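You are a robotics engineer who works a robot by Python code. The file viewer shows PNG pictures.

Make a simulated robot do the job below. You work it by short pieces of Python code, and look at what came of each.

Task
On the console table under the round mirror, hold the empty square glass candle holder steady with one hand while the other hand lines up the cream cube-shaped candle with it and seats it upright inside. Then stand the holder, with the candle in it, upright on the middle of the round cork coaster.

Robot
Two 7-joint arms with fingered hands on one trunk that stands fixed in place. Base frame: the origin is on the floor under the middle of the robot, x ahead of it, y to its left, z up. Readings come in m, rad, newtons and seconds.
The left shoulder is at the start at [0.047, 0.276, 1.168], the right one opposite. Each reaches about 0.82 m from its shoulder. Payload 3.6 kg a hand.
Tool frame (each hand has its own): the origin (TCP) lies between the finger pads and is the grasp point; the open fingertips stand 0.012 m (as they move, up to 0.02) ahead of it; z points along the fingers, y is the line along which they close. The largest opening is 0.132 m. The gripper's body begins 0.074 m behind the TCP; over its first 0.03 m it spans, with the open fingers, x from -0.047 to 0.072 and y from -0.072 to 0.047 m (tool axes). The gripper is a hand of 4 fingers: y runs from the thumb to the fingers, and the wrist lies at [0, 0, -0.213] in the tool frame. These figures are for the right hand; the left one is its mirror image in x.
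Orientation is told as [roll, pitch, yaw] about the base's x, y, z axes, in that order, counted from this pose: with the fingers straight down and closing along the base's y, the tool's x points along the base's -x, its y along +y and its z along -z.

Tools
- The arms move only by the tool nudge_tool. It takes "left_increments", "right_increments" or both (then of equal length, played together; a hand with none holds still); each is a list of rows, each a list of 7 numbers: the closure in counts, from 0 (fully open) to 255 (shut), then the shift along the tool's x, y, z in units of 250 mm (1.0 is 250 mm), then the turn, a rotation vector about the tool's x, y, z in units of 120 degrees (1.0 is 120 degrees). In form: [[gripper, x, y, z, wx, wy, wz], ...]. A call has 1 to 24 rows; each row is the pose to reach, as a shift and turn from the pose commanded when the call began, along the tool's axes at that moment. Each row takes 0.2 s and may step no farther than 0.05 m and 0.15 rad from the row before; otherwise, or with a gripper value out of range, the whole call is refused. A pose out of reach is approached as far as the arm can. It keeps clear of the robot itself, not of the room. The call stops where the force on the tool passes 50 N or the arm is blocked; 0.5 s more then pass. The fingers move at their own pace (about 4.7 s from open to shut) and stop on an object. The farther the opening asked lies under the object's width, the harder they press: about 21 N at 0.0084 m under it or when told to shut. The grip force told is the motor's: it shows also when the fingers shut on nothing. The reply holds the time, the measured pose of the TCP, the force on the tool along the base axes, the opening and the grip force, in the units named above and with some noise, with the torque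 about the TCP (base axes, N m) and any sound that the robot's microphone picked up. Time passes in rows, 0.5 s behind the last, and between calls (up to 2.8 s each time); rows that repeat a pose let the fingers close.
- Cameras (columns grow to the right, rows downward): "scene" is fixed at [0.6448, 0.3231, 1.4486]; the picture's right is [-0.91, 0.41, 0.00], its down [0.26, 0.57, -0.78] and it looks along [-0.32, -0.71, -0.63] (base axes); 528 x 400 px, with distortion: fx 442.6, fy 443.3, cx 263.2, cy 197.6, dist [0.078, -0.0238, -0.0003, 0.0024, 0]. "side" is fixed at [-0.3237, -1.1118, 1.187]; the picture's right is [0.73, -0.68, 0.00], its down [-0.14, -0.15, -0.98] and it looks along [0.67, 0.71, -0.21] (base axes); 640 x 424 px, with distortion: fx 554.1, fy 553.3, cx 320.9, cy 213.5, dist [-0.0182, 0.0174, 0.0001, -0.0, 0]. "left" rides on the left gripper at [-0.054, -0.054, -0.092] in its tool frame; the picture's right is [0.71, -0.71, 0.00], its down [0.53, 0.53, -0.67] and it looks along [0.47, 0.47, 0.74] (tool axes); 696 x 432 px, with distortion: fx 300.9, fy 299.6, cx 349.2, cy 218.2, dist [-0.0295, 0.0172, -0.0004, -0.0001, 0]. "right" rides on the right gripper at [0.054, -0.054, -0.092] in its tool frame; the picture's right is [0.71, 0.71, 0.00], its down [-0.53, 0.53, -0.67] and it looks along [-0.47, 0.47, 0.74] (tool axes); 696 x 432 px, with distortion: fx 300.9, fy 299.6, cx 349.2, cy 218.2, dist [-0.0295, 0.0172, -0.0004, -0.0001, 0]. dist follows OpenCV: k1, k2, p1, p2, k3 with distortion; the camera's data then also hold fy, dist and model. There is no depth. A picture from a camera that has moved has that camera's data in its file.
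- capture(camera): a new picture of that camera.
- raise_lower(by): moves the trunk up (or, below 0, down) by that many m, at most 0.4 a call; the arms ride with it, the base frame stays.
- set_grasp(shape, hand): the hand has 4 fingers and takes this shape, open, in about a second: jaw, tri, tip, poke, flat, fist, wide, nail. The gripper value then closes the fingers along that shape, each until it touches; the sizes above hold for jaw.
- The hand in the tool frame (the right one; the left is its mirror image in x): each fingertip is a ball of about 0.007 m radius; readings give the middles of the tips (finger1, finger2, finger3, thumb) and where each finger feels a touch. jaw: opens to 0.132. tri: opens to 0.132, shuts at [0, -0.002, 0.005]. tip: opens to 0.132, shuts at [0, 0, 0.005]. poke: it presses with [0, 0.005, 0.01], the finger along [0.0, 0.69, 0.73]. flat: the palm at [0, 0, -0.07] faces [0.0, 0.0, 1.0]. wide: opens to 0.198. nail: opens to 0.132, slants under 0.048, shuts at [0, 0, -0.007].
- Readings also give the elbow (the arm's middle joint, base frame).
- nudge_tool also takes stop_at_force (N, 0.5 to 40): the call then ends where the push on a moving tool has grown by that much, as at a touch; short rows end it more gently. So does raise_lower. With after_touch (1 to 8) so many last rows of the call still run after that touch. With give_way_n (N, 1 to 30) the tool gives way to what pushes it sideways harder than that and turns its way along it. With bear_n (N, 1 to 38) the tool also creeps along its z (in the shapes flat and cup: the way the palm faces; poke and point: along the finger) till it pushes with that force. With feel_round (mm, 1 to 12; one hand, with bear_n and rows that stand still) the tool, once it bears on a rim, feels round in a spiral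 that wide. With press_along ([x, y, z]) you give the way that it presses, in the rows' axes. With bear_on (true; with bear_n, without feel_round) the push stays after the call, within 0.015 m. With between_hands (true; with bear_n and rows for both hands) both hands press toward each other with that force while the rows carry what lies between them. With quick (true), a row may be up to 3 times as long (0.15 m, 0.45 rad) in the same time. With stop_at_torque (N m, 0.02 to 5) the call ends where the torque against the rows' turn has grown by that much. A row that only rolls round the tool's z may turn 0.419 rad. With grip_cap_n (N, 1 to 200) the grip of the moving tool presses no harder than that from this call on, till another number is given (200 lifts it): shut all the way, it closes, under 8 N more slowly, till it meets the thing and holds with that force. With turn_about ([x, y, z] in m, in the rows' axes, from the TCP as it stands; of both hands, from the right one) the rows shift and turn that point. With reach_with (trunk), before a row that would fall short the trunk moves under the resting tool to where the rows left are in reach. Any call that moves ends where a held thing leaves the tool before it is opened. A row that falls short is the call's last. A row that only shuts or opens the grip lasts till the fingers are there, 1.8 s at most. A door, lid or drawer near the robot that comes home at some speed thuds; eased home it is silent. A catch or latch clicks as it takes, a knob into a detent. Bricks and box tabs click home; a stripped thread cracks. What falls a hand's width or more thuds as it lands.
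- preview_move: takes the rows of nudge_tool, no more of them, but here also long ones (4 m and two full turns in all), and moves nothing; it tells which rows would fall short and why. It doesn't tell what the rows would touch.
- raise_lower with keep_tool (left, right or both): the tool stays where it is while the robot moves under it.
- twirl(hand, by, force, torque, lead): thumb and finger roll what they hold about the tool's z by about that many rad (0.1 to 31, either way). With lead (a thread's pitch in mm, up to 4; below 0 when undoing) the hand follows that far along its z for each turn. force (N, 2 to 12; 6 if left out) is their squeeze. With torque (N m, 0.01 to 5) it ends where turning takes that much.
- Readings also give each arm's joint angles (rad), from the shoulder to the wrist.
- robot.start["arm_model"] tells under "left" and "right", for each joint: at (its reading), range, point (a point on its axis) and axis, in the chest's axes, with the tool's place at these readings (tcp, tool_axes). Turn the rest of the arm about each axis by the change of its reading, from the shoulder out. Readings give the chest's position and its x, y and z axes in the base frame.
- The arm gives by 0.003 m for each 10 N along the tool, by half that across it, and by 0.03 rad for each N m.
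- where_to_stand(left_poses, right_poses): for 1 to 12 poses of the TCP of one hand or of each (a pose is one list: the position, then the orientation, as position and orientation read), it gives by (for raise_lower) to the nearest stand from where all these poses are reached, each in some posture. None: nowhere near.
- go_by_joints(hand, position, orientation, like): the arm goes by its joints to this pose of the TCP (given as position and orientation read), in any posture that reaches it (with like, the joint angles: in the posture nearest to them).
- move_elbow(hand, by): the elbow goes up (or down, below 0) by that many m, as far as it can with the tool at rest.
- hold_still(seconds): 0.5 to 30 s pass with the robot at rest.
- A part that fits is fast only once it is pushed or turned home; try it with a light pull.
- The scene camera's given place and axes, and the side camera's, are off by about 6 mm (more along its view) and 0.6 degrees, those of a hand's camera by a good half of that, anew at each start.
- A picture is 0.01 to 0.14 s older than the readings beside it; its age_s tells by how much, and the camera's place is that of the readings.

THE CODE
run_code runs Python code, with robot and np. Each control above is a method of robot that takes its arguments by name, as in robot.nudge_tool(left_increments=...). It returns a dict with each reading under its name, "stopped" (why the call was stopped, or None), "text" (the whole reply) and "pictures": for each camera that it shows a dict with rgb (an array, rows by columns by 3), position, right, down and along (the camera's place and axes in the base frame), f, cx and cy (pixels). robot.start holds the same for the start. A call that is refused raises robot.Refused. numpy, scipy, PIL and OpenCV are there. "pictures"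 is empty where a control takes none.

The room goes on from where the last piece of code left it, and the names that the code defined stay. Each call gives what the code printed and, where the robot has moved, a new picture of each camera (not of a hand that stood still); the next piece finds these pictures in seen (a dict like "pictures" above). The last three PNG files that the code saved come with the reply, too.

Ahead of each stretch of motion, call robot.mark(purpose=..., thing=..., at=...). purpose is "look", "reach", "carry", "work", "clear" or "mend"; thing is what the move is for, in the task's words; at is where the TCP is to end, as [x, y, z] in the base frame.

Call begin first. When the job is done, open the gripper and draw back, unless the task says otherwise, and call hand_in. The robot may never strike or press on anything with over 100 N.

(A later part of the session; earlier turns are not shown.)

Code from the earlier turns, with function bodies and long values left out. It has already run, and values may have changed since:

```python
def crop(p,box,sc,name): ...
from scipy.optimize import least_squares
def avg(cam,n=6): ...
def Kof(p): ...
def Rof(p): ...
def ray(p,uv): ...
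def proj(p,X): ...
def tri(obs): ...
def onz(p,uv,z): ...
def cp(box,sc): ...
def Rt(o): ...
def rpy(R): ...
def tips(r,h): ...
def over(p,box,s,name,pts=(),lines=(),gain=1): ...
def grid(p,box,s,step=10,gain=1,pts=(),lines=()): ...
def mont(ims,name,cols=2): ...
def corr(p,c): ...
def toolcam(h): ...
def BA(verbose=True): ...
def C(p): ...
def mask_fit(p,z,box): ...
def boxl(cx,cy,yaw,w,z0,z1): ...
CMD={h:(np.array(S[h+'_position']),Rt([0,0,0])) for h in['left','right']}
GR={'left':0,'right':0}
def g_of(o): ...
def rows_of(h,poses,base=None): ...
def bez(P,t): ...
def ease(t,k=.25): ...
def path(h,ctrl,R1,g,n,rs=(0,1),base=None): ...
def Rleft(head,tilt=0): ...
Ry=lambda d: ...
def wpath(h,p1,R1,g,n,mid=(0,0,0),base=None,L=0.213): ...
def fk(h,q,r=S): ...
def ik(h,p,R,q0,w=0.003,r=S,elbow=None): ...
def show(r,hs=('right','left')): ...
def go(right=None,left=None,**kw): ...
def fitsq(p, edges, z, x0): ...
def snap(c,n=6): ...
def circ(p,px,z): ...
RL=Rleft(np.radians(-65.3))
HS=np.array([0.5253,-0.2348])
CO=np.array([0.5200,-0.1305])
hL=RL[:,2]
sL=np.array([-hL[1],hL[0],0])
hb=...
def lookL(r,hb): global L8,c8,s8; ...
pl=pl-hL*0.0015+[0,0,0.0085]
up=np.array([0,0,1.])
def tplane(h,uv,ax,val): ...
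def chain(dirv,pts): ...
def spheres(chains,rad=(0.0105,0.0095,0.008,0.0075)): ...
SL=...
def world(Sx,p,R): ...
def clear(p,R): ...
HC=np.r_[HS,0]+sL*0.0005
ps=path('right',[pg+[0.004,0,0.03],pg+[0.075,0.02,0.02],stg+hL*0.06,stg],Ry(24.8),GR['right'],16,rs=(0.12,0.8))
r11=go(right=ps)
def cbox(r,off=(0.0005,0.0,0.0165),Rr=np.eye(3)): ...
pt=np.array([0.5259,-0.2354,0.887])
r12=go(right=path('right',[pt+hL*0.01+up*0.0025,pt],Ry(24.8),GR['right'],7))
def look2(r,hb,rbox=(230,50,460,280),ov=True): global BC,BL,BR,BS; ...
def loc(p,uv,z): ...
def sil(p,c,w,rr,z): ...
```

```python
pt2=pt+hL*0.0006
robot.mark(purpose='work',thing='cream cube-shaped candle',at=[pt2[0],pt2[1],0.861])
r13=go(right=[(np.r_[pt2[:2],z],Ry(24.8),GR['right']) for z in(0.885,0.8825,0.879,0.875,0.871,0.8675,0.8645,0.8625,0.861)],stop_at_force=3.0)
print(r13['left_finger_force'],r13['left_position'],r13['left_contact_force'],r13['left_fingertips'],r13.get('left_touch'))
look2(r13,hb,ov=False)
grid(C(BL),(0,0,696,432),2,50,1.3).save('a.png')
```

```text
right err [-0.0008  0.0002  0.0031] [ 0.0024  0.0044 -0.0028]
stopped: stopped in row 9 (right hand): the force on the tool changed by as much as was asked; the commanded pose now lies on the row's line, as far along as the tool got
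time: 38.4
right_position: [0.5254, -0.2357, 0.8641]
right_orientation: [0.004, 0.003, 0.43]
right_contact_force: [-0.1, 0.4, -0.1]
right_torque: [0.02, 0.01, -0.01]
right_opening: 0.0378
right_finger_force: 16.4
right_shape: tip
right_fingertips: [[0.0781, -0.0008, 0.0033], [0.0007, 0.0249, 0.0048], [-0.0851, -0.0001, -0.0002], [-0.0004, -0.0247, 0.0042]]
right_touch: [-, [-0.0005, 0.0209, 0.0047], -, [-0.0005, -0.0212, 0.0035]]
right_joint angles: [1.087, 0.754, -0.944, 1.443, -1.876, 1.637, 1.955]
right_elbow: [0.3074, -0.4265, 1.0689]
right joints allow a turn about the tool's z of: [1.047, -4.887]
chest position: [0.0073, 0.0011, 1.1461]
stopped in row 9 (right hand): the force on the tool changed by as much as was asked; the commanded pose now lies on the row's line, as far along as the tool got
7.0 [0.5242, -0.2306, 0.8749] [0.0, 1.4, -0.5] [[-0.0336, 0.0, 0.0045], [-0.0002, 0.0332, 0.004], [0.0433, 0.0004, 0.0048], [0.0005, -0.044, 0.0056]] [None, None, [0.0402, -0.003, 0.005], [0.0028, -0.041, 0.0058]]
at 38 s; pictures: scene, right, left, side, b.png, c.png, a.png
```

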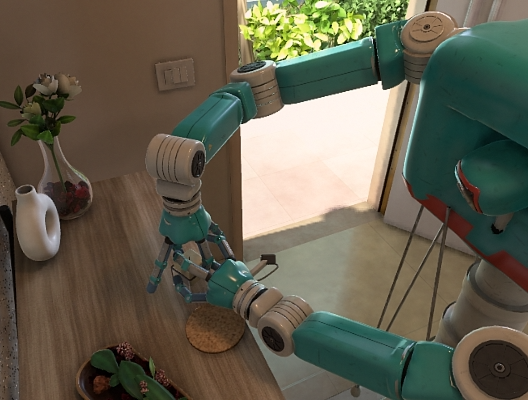

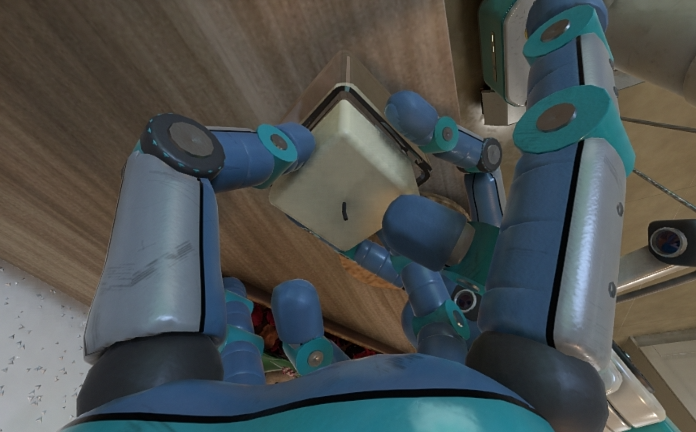

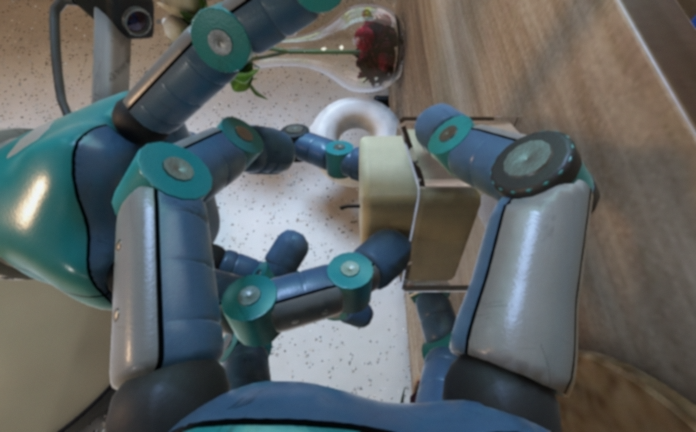

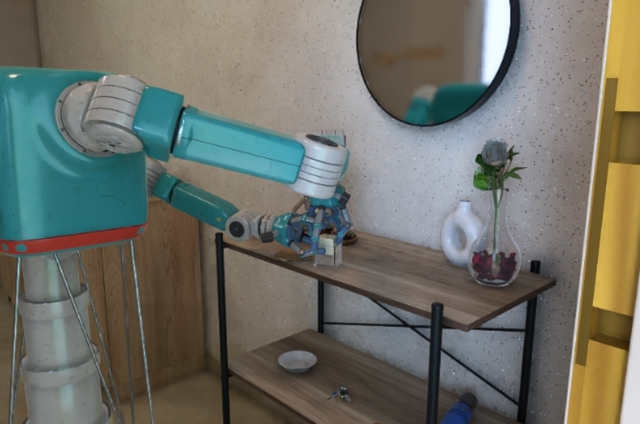

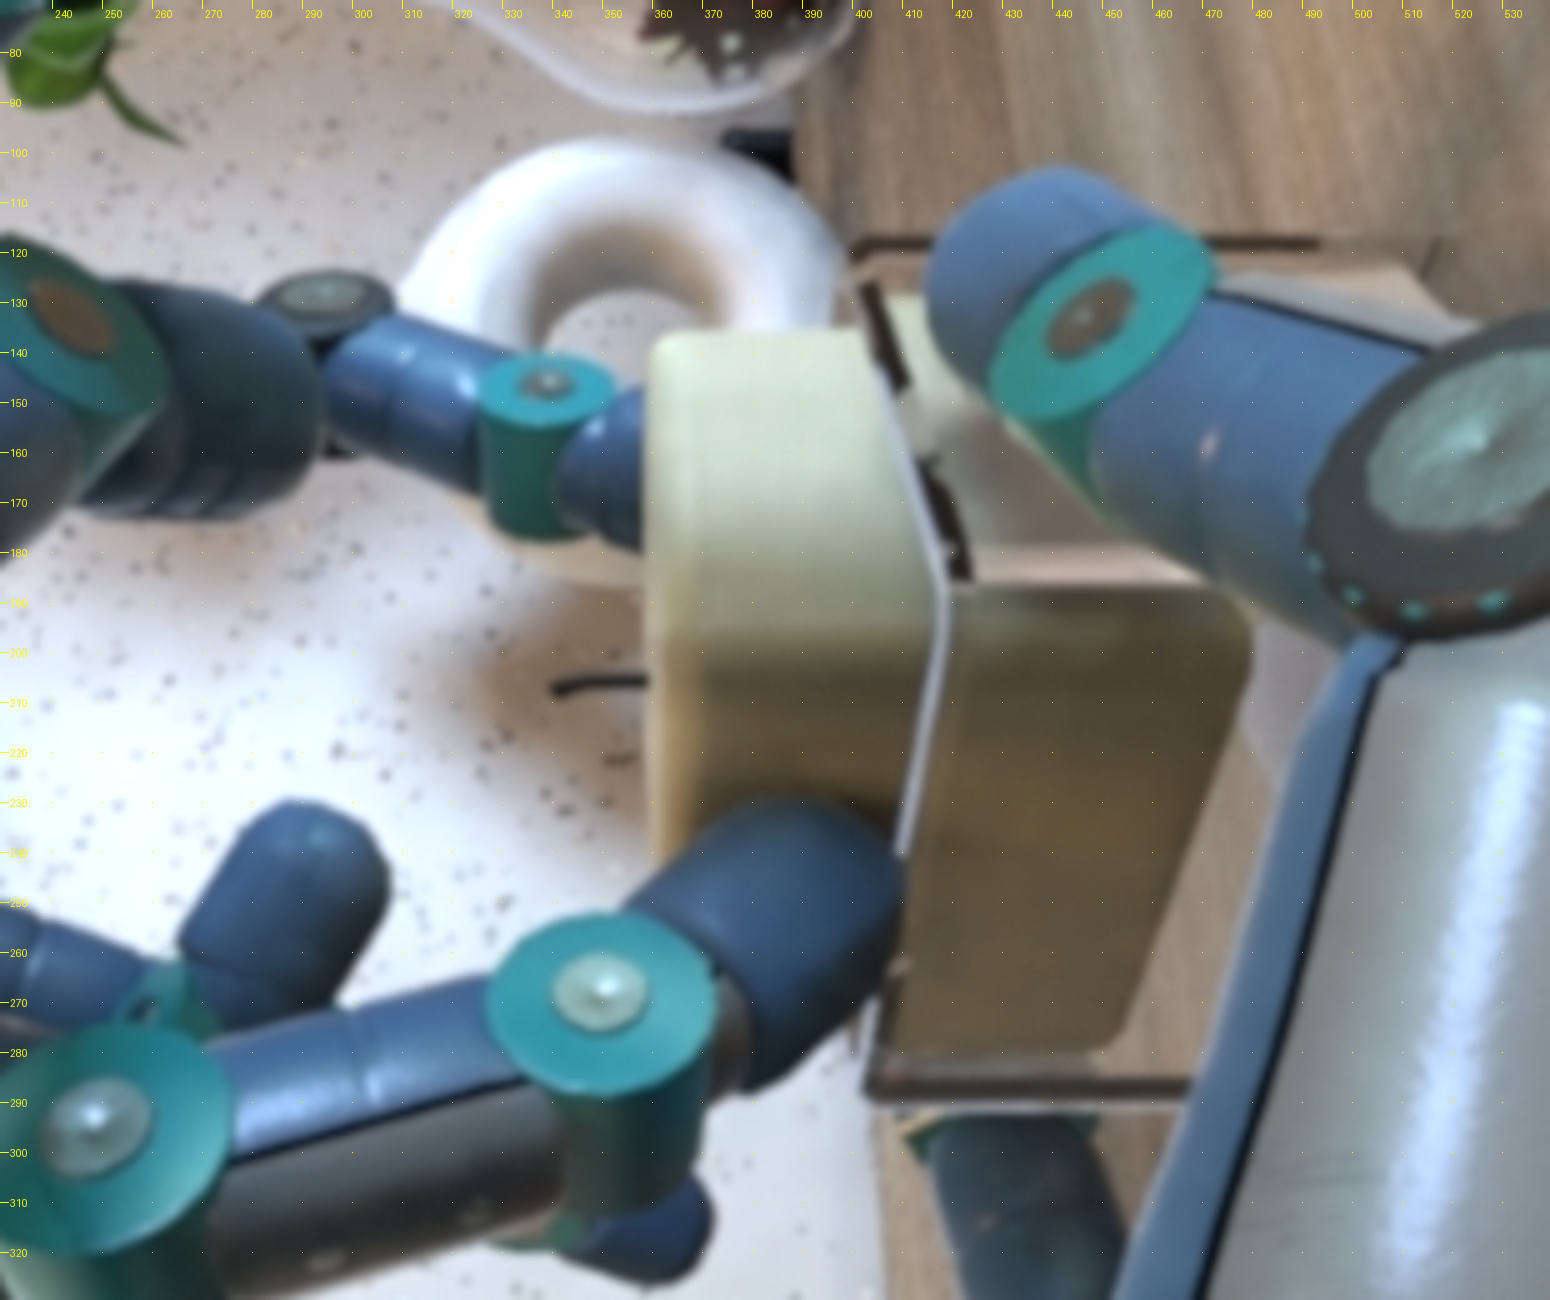

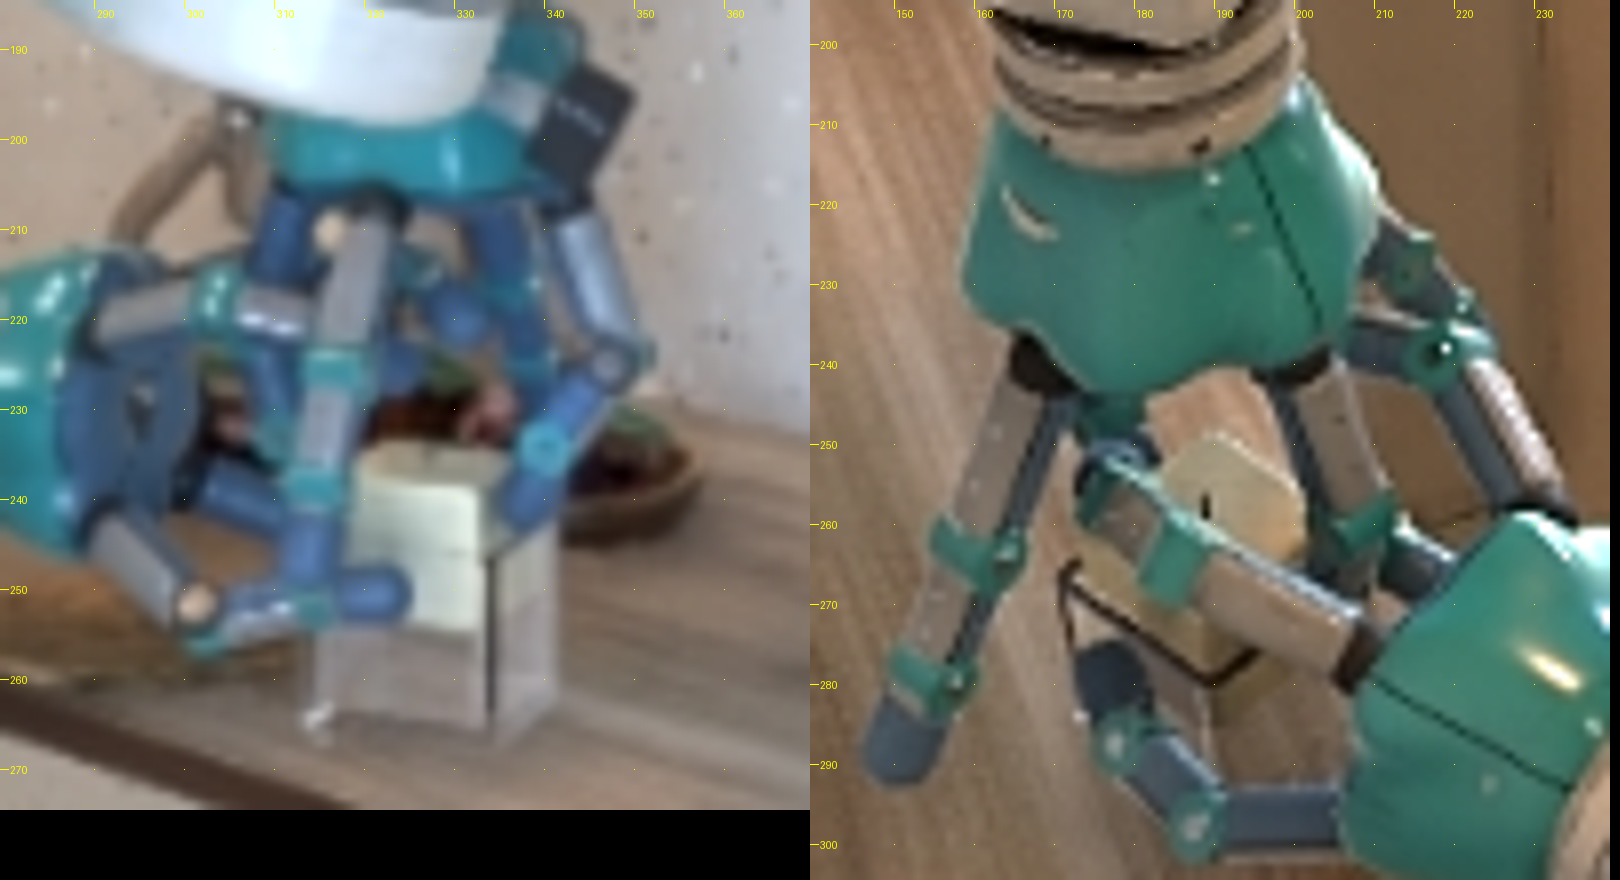

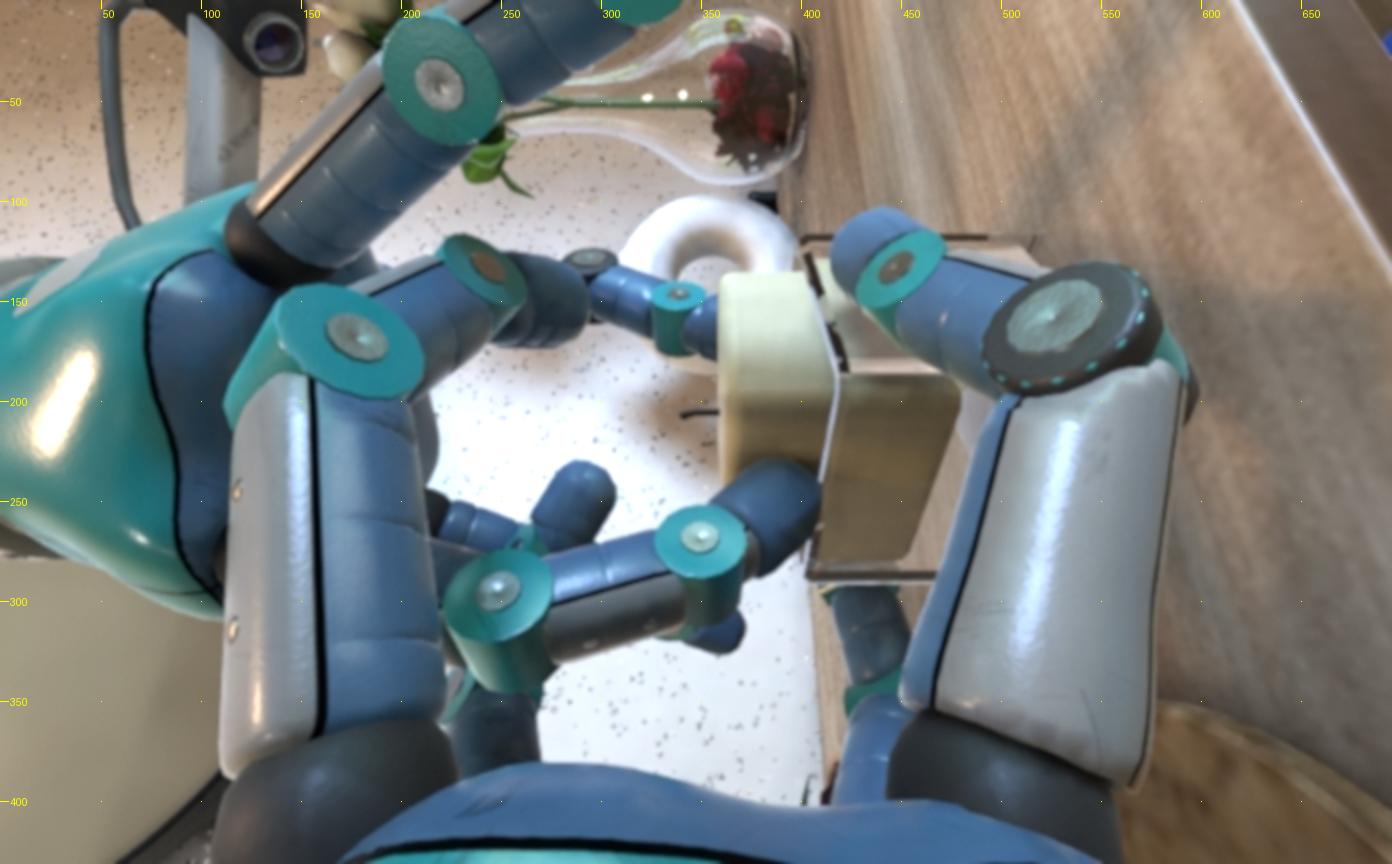

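```python
pin=np.r_[pt2[:2],0.8635]; CMD['right']=(pin,Ry(24.8))
robot.mark(purpose='work',thing='cream cube-shaped candle',at=list(pin))
r14=go(right=[(pin,Ry(24.8),g_of(o)) for o in(0.036,0.039,0.042,0.048,0.048)])
show(r14,['left'])
look2(r14,hb,ov=False)
```

```text
right err [-0.0004  0.0011  0.001 ] [ 0.0024  0.0044 -0.0028]
stopped: None
time: 40.3
right_position: [0.5258, -0.2348, 0.8645]
right_orientation: [0.004, 0.003, 0.43]
right_contact_force: [0.3, 0.9, 0.7]
right_mean force: [-0.05, -0.29, 0.51]
right_torque: [0.0, -0.02, -0.02]
right_opening: 0.0483
right_finger_force: 0.2
right_shape: tip
right_fingertips: [[0.094, -0.0002, -0.0069], [0.0, 0.0319, 0.005], [-0.0941, 0.0001, -0.0072], [0.0, -0.0304, 0.0049]]
right_joint angles: [1.086, 0.756, -0.944, 1.445, -1.876, 1.637, 1.955]
right_elbow: [0.3058, -0.4229, 1.0653]
right joints allow a turn about the tool's z of: [1.047, -4.887]
chest position: [0.0073, 0.0012, 1.1462]
stopped: None
time: 40.3
left_position: [0.5241, -0.2305, 0.8752]
left_orientation: [1.565, -0.786, -2.704]
left_contact_force: [-0.6, -0.5, -0.7]
left_mean force: [-0.18, 0.36, 0.4]
left_torque: [-0.02, 0.03, -0.01]
left_opening: 0.0716
left_finger_force: 5.7
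left_shape: jaw
left_fingertips: [[-0.0377, 0.0002, 0.005], [0.0001, 0.039, 0.005], [0.0433, 0.0004, 0.0048], [-0.0005, -0.0448, 0.005]]
left_touch: [-, -, [0.0406, -0.0031, 0.0051], [0.0037, -0.0404, 0.0054]]
left_joint angles: [1.079, -0.051, -1.36, 0.805, -2.154, -0.34, -2.264]
left_elbow: [0.2933, 0.1865, 0.9862]
chest position: [0.0073, 0.0012, 1.1462]
at 40 s; pictures: scene, right, left, side, a.png, b.png, c.png
```

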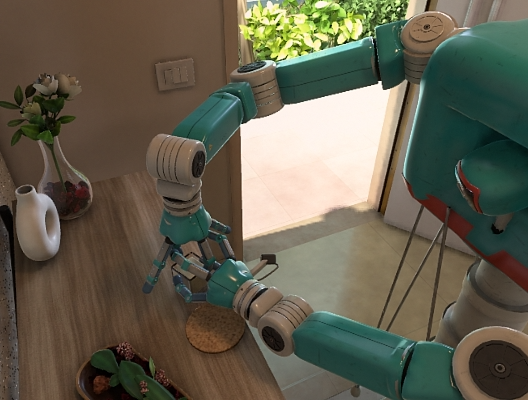

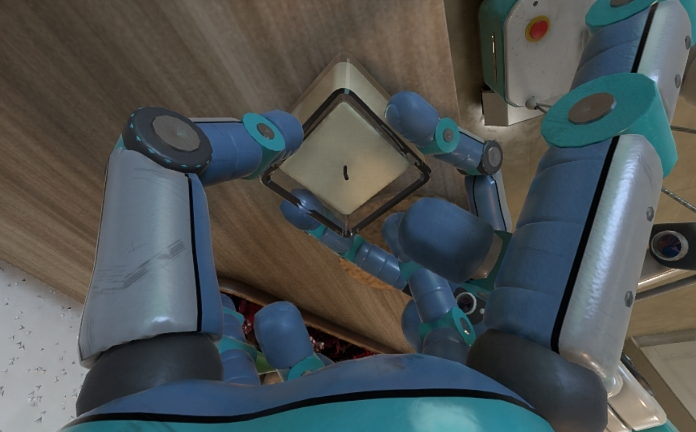

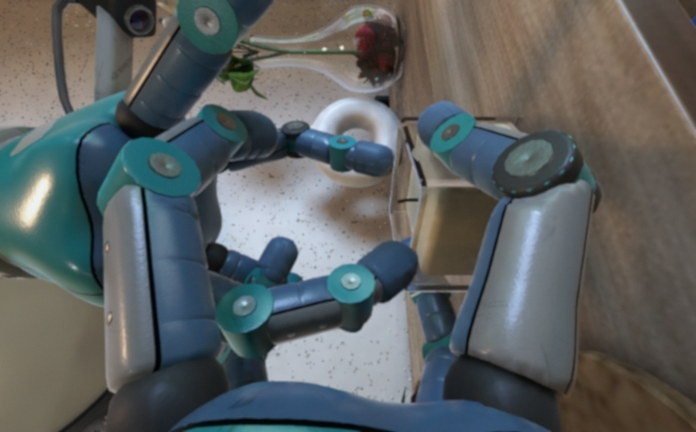

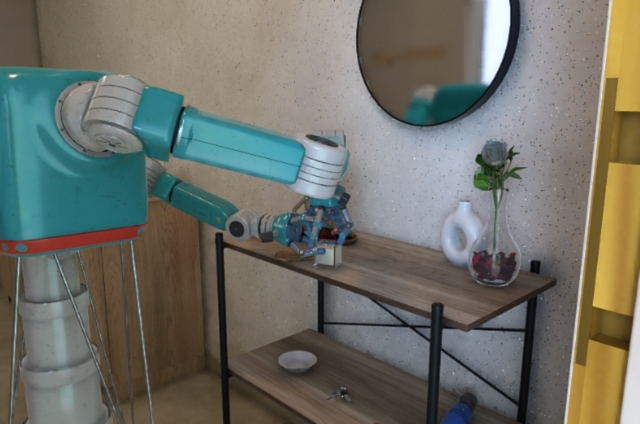

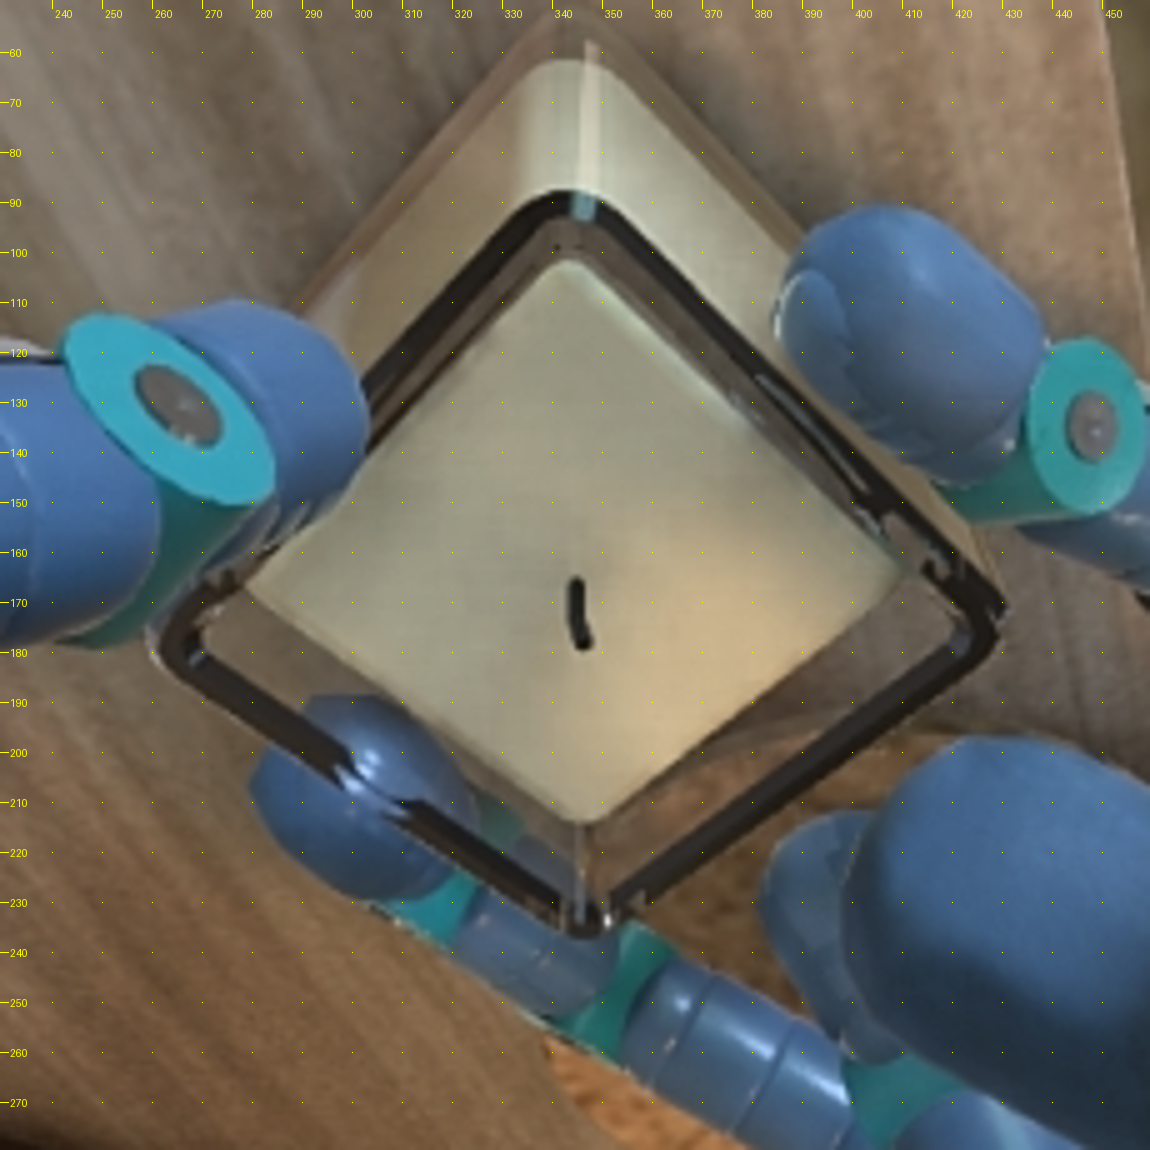

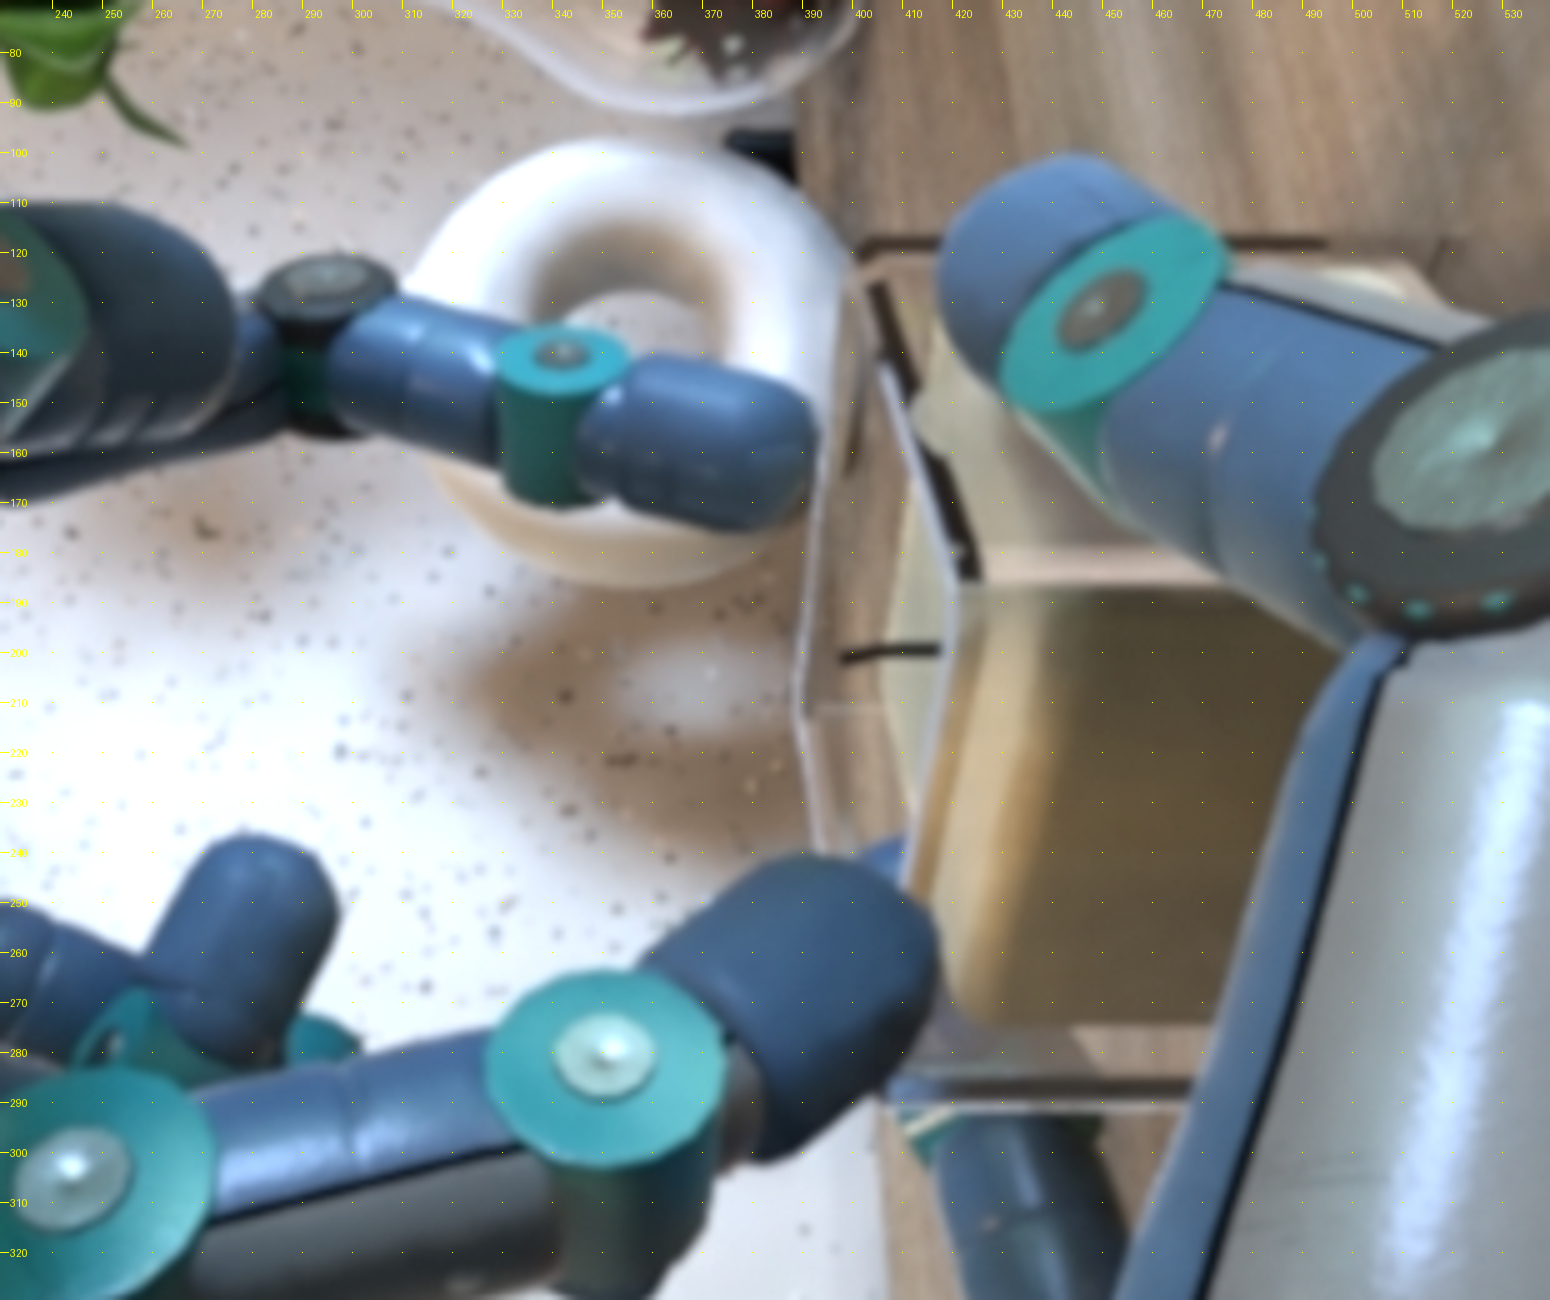

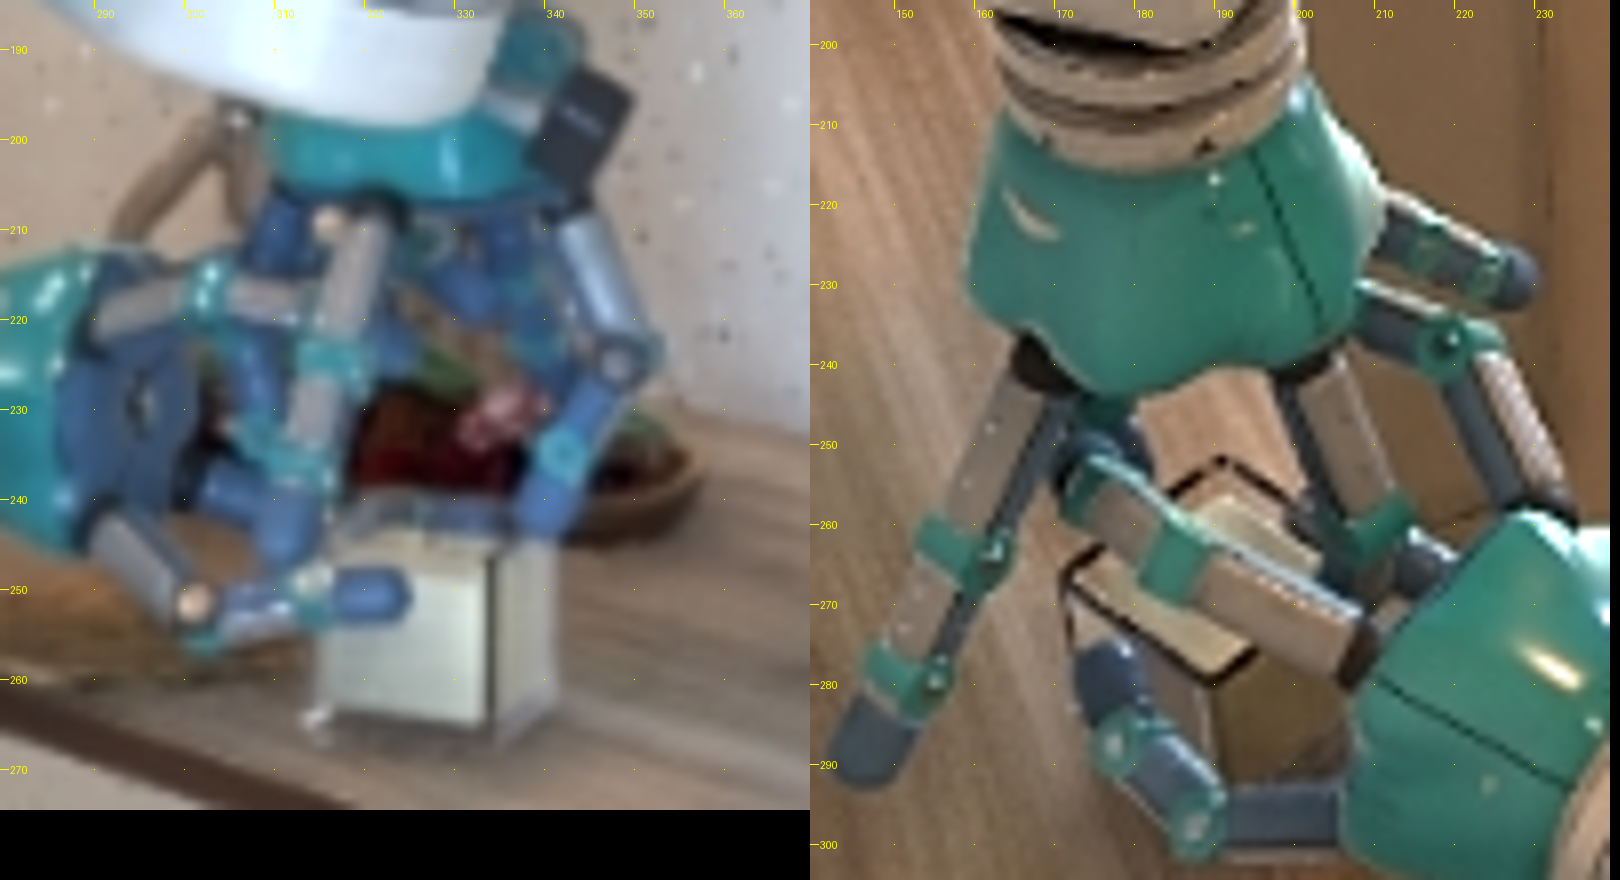

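```python
print('wick base',tri([(C(BR),(344.8,166.3)),(C(BL),(417.5,199.4))]))
pe=np.array([0.53,-0.35,0.98])
ps=path('right',[pin+up*0.05,pin+up*0.08+hL*0.06,pe],Ry(24.8),GR['right'],9)
WL=world(SL,np.array(r14['left_position']),Rt(r14['left_orientation'])); print([clear(p,R)[0] for p,R,g in ps])
robot.mark(purpose='clear',thing='cream cube-shaped candle',at=list(pe))
ps=[(p,R,g if i<4 else g_of(0.075)) for i,(p,R,g) in enumerate(ps)]
r15=go(right=ps); show(r15,['left'])
HC2=np.r_[HS,0]+hL*0.0008
for hd in(-65.3,-62,-60,-55):
    RL2=Rleft(np.radians(hd)); dR=RL2@RL.T; pc=np.r_[CO,0]+dR@(pl-HC2)
    ps=path('left',[pl+up*0.02,pc+up*0.016,pc+up*0.008],RL2,GR['left'],14,rs=(.15,1))
    pd=path('left',[pc+up*.05,pc+up*.09-RL2[:,2]*.04],RL2,60,5,base=ps[-1][:2])
    q=np.array(r15['left_joint angles'])
    for p,R,g in ps: q,e=ik('left',p,R,q,r=r15)
    print(hd,q.round(2),fk('left',q,r15)[2][[3,5]].round(3).tolist(),robot.preview_move(left_increments=rows_of('left',ps+pd))['text'].split('\n')[0])
```

```text
wick base (array([ 0.5246, -0.2375,  0.8467]), [array([-0.4,  1.9]), array([ 1.1, -1.7])])
[np.float64(0.0064), np.float64(0.0171), np.float64(0.0124), np.float64(0.0151), np.float64(0.0318), np.float64(0.0528), np.float64(0.0745), np.float64(0.0894), np.float64(0.0944)]
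right err [0.0002 0.0006 0.0007] [ 0.0028  0.0035 -0.0028]
stopped: None
time: 42.6
right_position: [0.5302, -0.3494, 0.9807]
right_orientation: [0.004, 0.002, 0.43]
right_contact_force: [0.4, -0.9, -0.2]
right_torque: [0.01, 0.02, -0.01]
right_opening: 0.0737
right_finger_force: 0.0
right_shape: tip
right_fingertips: [[0.0926, 0.0003, -0.0063], [0.0007, 0.0441, 0.005], [-0.0929, -0.0005, -0.0067], [-0.0002, -0.044, 0.0054]]
right_joint angles: [1.192, 1.04, -0.852, 1.438, -1.681, 1.777, 1.744]
right_elbow: [0.2797, -0.488, 1.1387]
right joints allow a turn about the tool's z of: [1.222, -4.712]
chest position: [0.0072, 0.0012, 1.1459]
stopped: None
time: 42.6
left_position: [0.5241, -0.2305, 0.8752]
left_orientation: [1.565, -0.786, -2.704]
left_contact_force: [0.6, -0.2, -0.5]
left_torque: [-0.03, 0.0, -0.07]
left_opening: 0.0715
left_finger_force: 2.7
left_shape: jaw
left_fingertips: [[-0.039, 0.0008, 0.0046], [0.0001, 0.039, 0.005], [0.0445, -0.0001, 0.0054], [-0.0005, -0.0448, 0.005]]
left_touch: [-, -, [0.0404, -0.0032, 0.005], [0.0033, -0.0404, 0.0047]]
left_joint angles: [1.079, -0.051, -1.36, 0.805, -2.154, -0.34, -2.264]
left_elbow: [0.2933, 0.1865, 0.9862]
chest position: [0.0072, 0.0012, 1.1459]
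-65.3 [ 0.94  0.3  -1.29  1.26 -2.15 -0.25 -2.36] [[0.294, 0.308, 0.969], [0.431, 0.068, 0.882]] every row is in reach
-62 [ 0.83  0.26 -1.14  1.29 -2.16 -0.15 -2.5 ] [[0.273, 0.305, 0.943], [0.42, 0.063, 0.882]] every row is in reach
-60 [ 0.76  0.23 -1.05  1.31 -2.18 -0.08 -2.57] [[0.258, 0.299, 0.927], [0.413, 0.059, 0.882]] every row is in reach
-55 [ 0.6   0.1  -0.83  1.35 -2.31  0.06 -2.7 ] [[0.216, 0.275, 0.892], [0.397, 0.049, 0.882]] every row is in reach
at 43 s; pictures: scene, right, side
```

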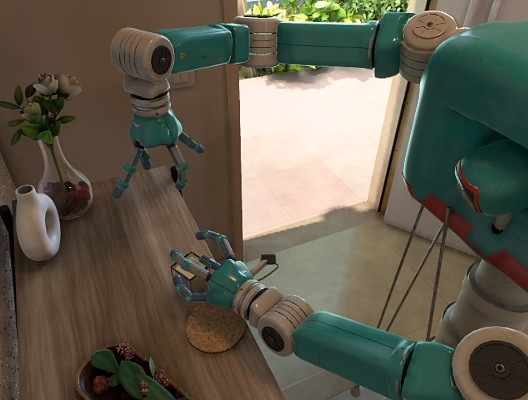

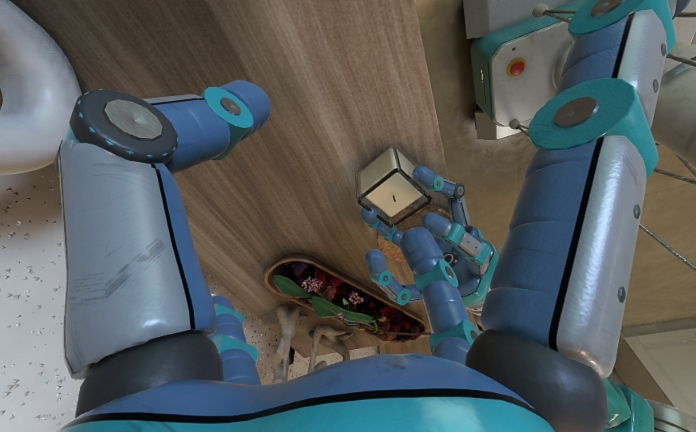

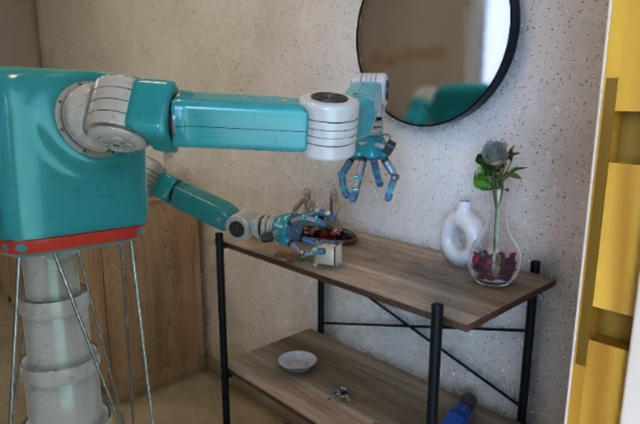

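```python
RL2=Rleft(np.radians(-62)); dR=RL2@RL.T; pc=np.r_[CO,0]+dR@(pl-HC2)
robot.mark(purpose='carry',thing='holder with the candle in it',at=list(pc+up*0.004))
g=g_of(0.062)
r16=go(left=[(pl,RL,g)]*3+path('left',[pl+up*0.012,pl+up*0.015+[0,0.004,0]],RL,g,5),grip_cap_n=9)
def look3(r,lines=[]):
    global BR,BL,BS,BC
    BR=snap('right');BL=snap('left');BS=snap('side');BC=snap('scene')
    grid(C(BL),(300,40,660,340),4,20,1.3,lines=lines).save('a.png')
    mont([grid(C(BS),(260,205,355,280),9,10,1.3,lines=lines),grid(C(BC),(155,235,265,360),7,10,1.5,lines=lines)],'b.png')
    grid(C(BR),(330,130,490,290),7,10,1.4,lines=lines).save('c.png')
look3(r16)
```

```text
left err [-0.     -0.0013  0.0017] [0.0035 0.0023 0.0024]
stopped: None
time: 44.7
left_position: [0.5255, -0.2276, 0.8902]
left_orientation: [1.565, -0.786, -2.704]
left_contact_force: [0.2, 0.2, -1.9]
left_torque: [0.04, 0.02, -0.03]
left_opening: 0.0654
left_finger_force: 8.1
left_shape: jaw
left_fingertips: [[-0.0256, -0.0002, 0.0019], [0.0003, 0.0263, 0.0018], [0.0419, 0.0001, 0.0053], [-0.0011, -0.0443, 0.0051]]
left_touch: [-, -, [0.0399, -0.0029, 0.0051], [0.0039, -0.0406, 0.0055]]
left_joint angles: [1.063, -0.009, -1.299, 0.904, -2.14, -0.272, -2.328]
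left_elbow: [0.2936, 0.2042, 0.9892]
left joints allow a turn about the tool's z of: [1.047, -5.411]
chest position: [0.0074, 0.0011, 1.1459]
at 45 s; pictures: scene, left, side, a.png, b.png, c.png
```

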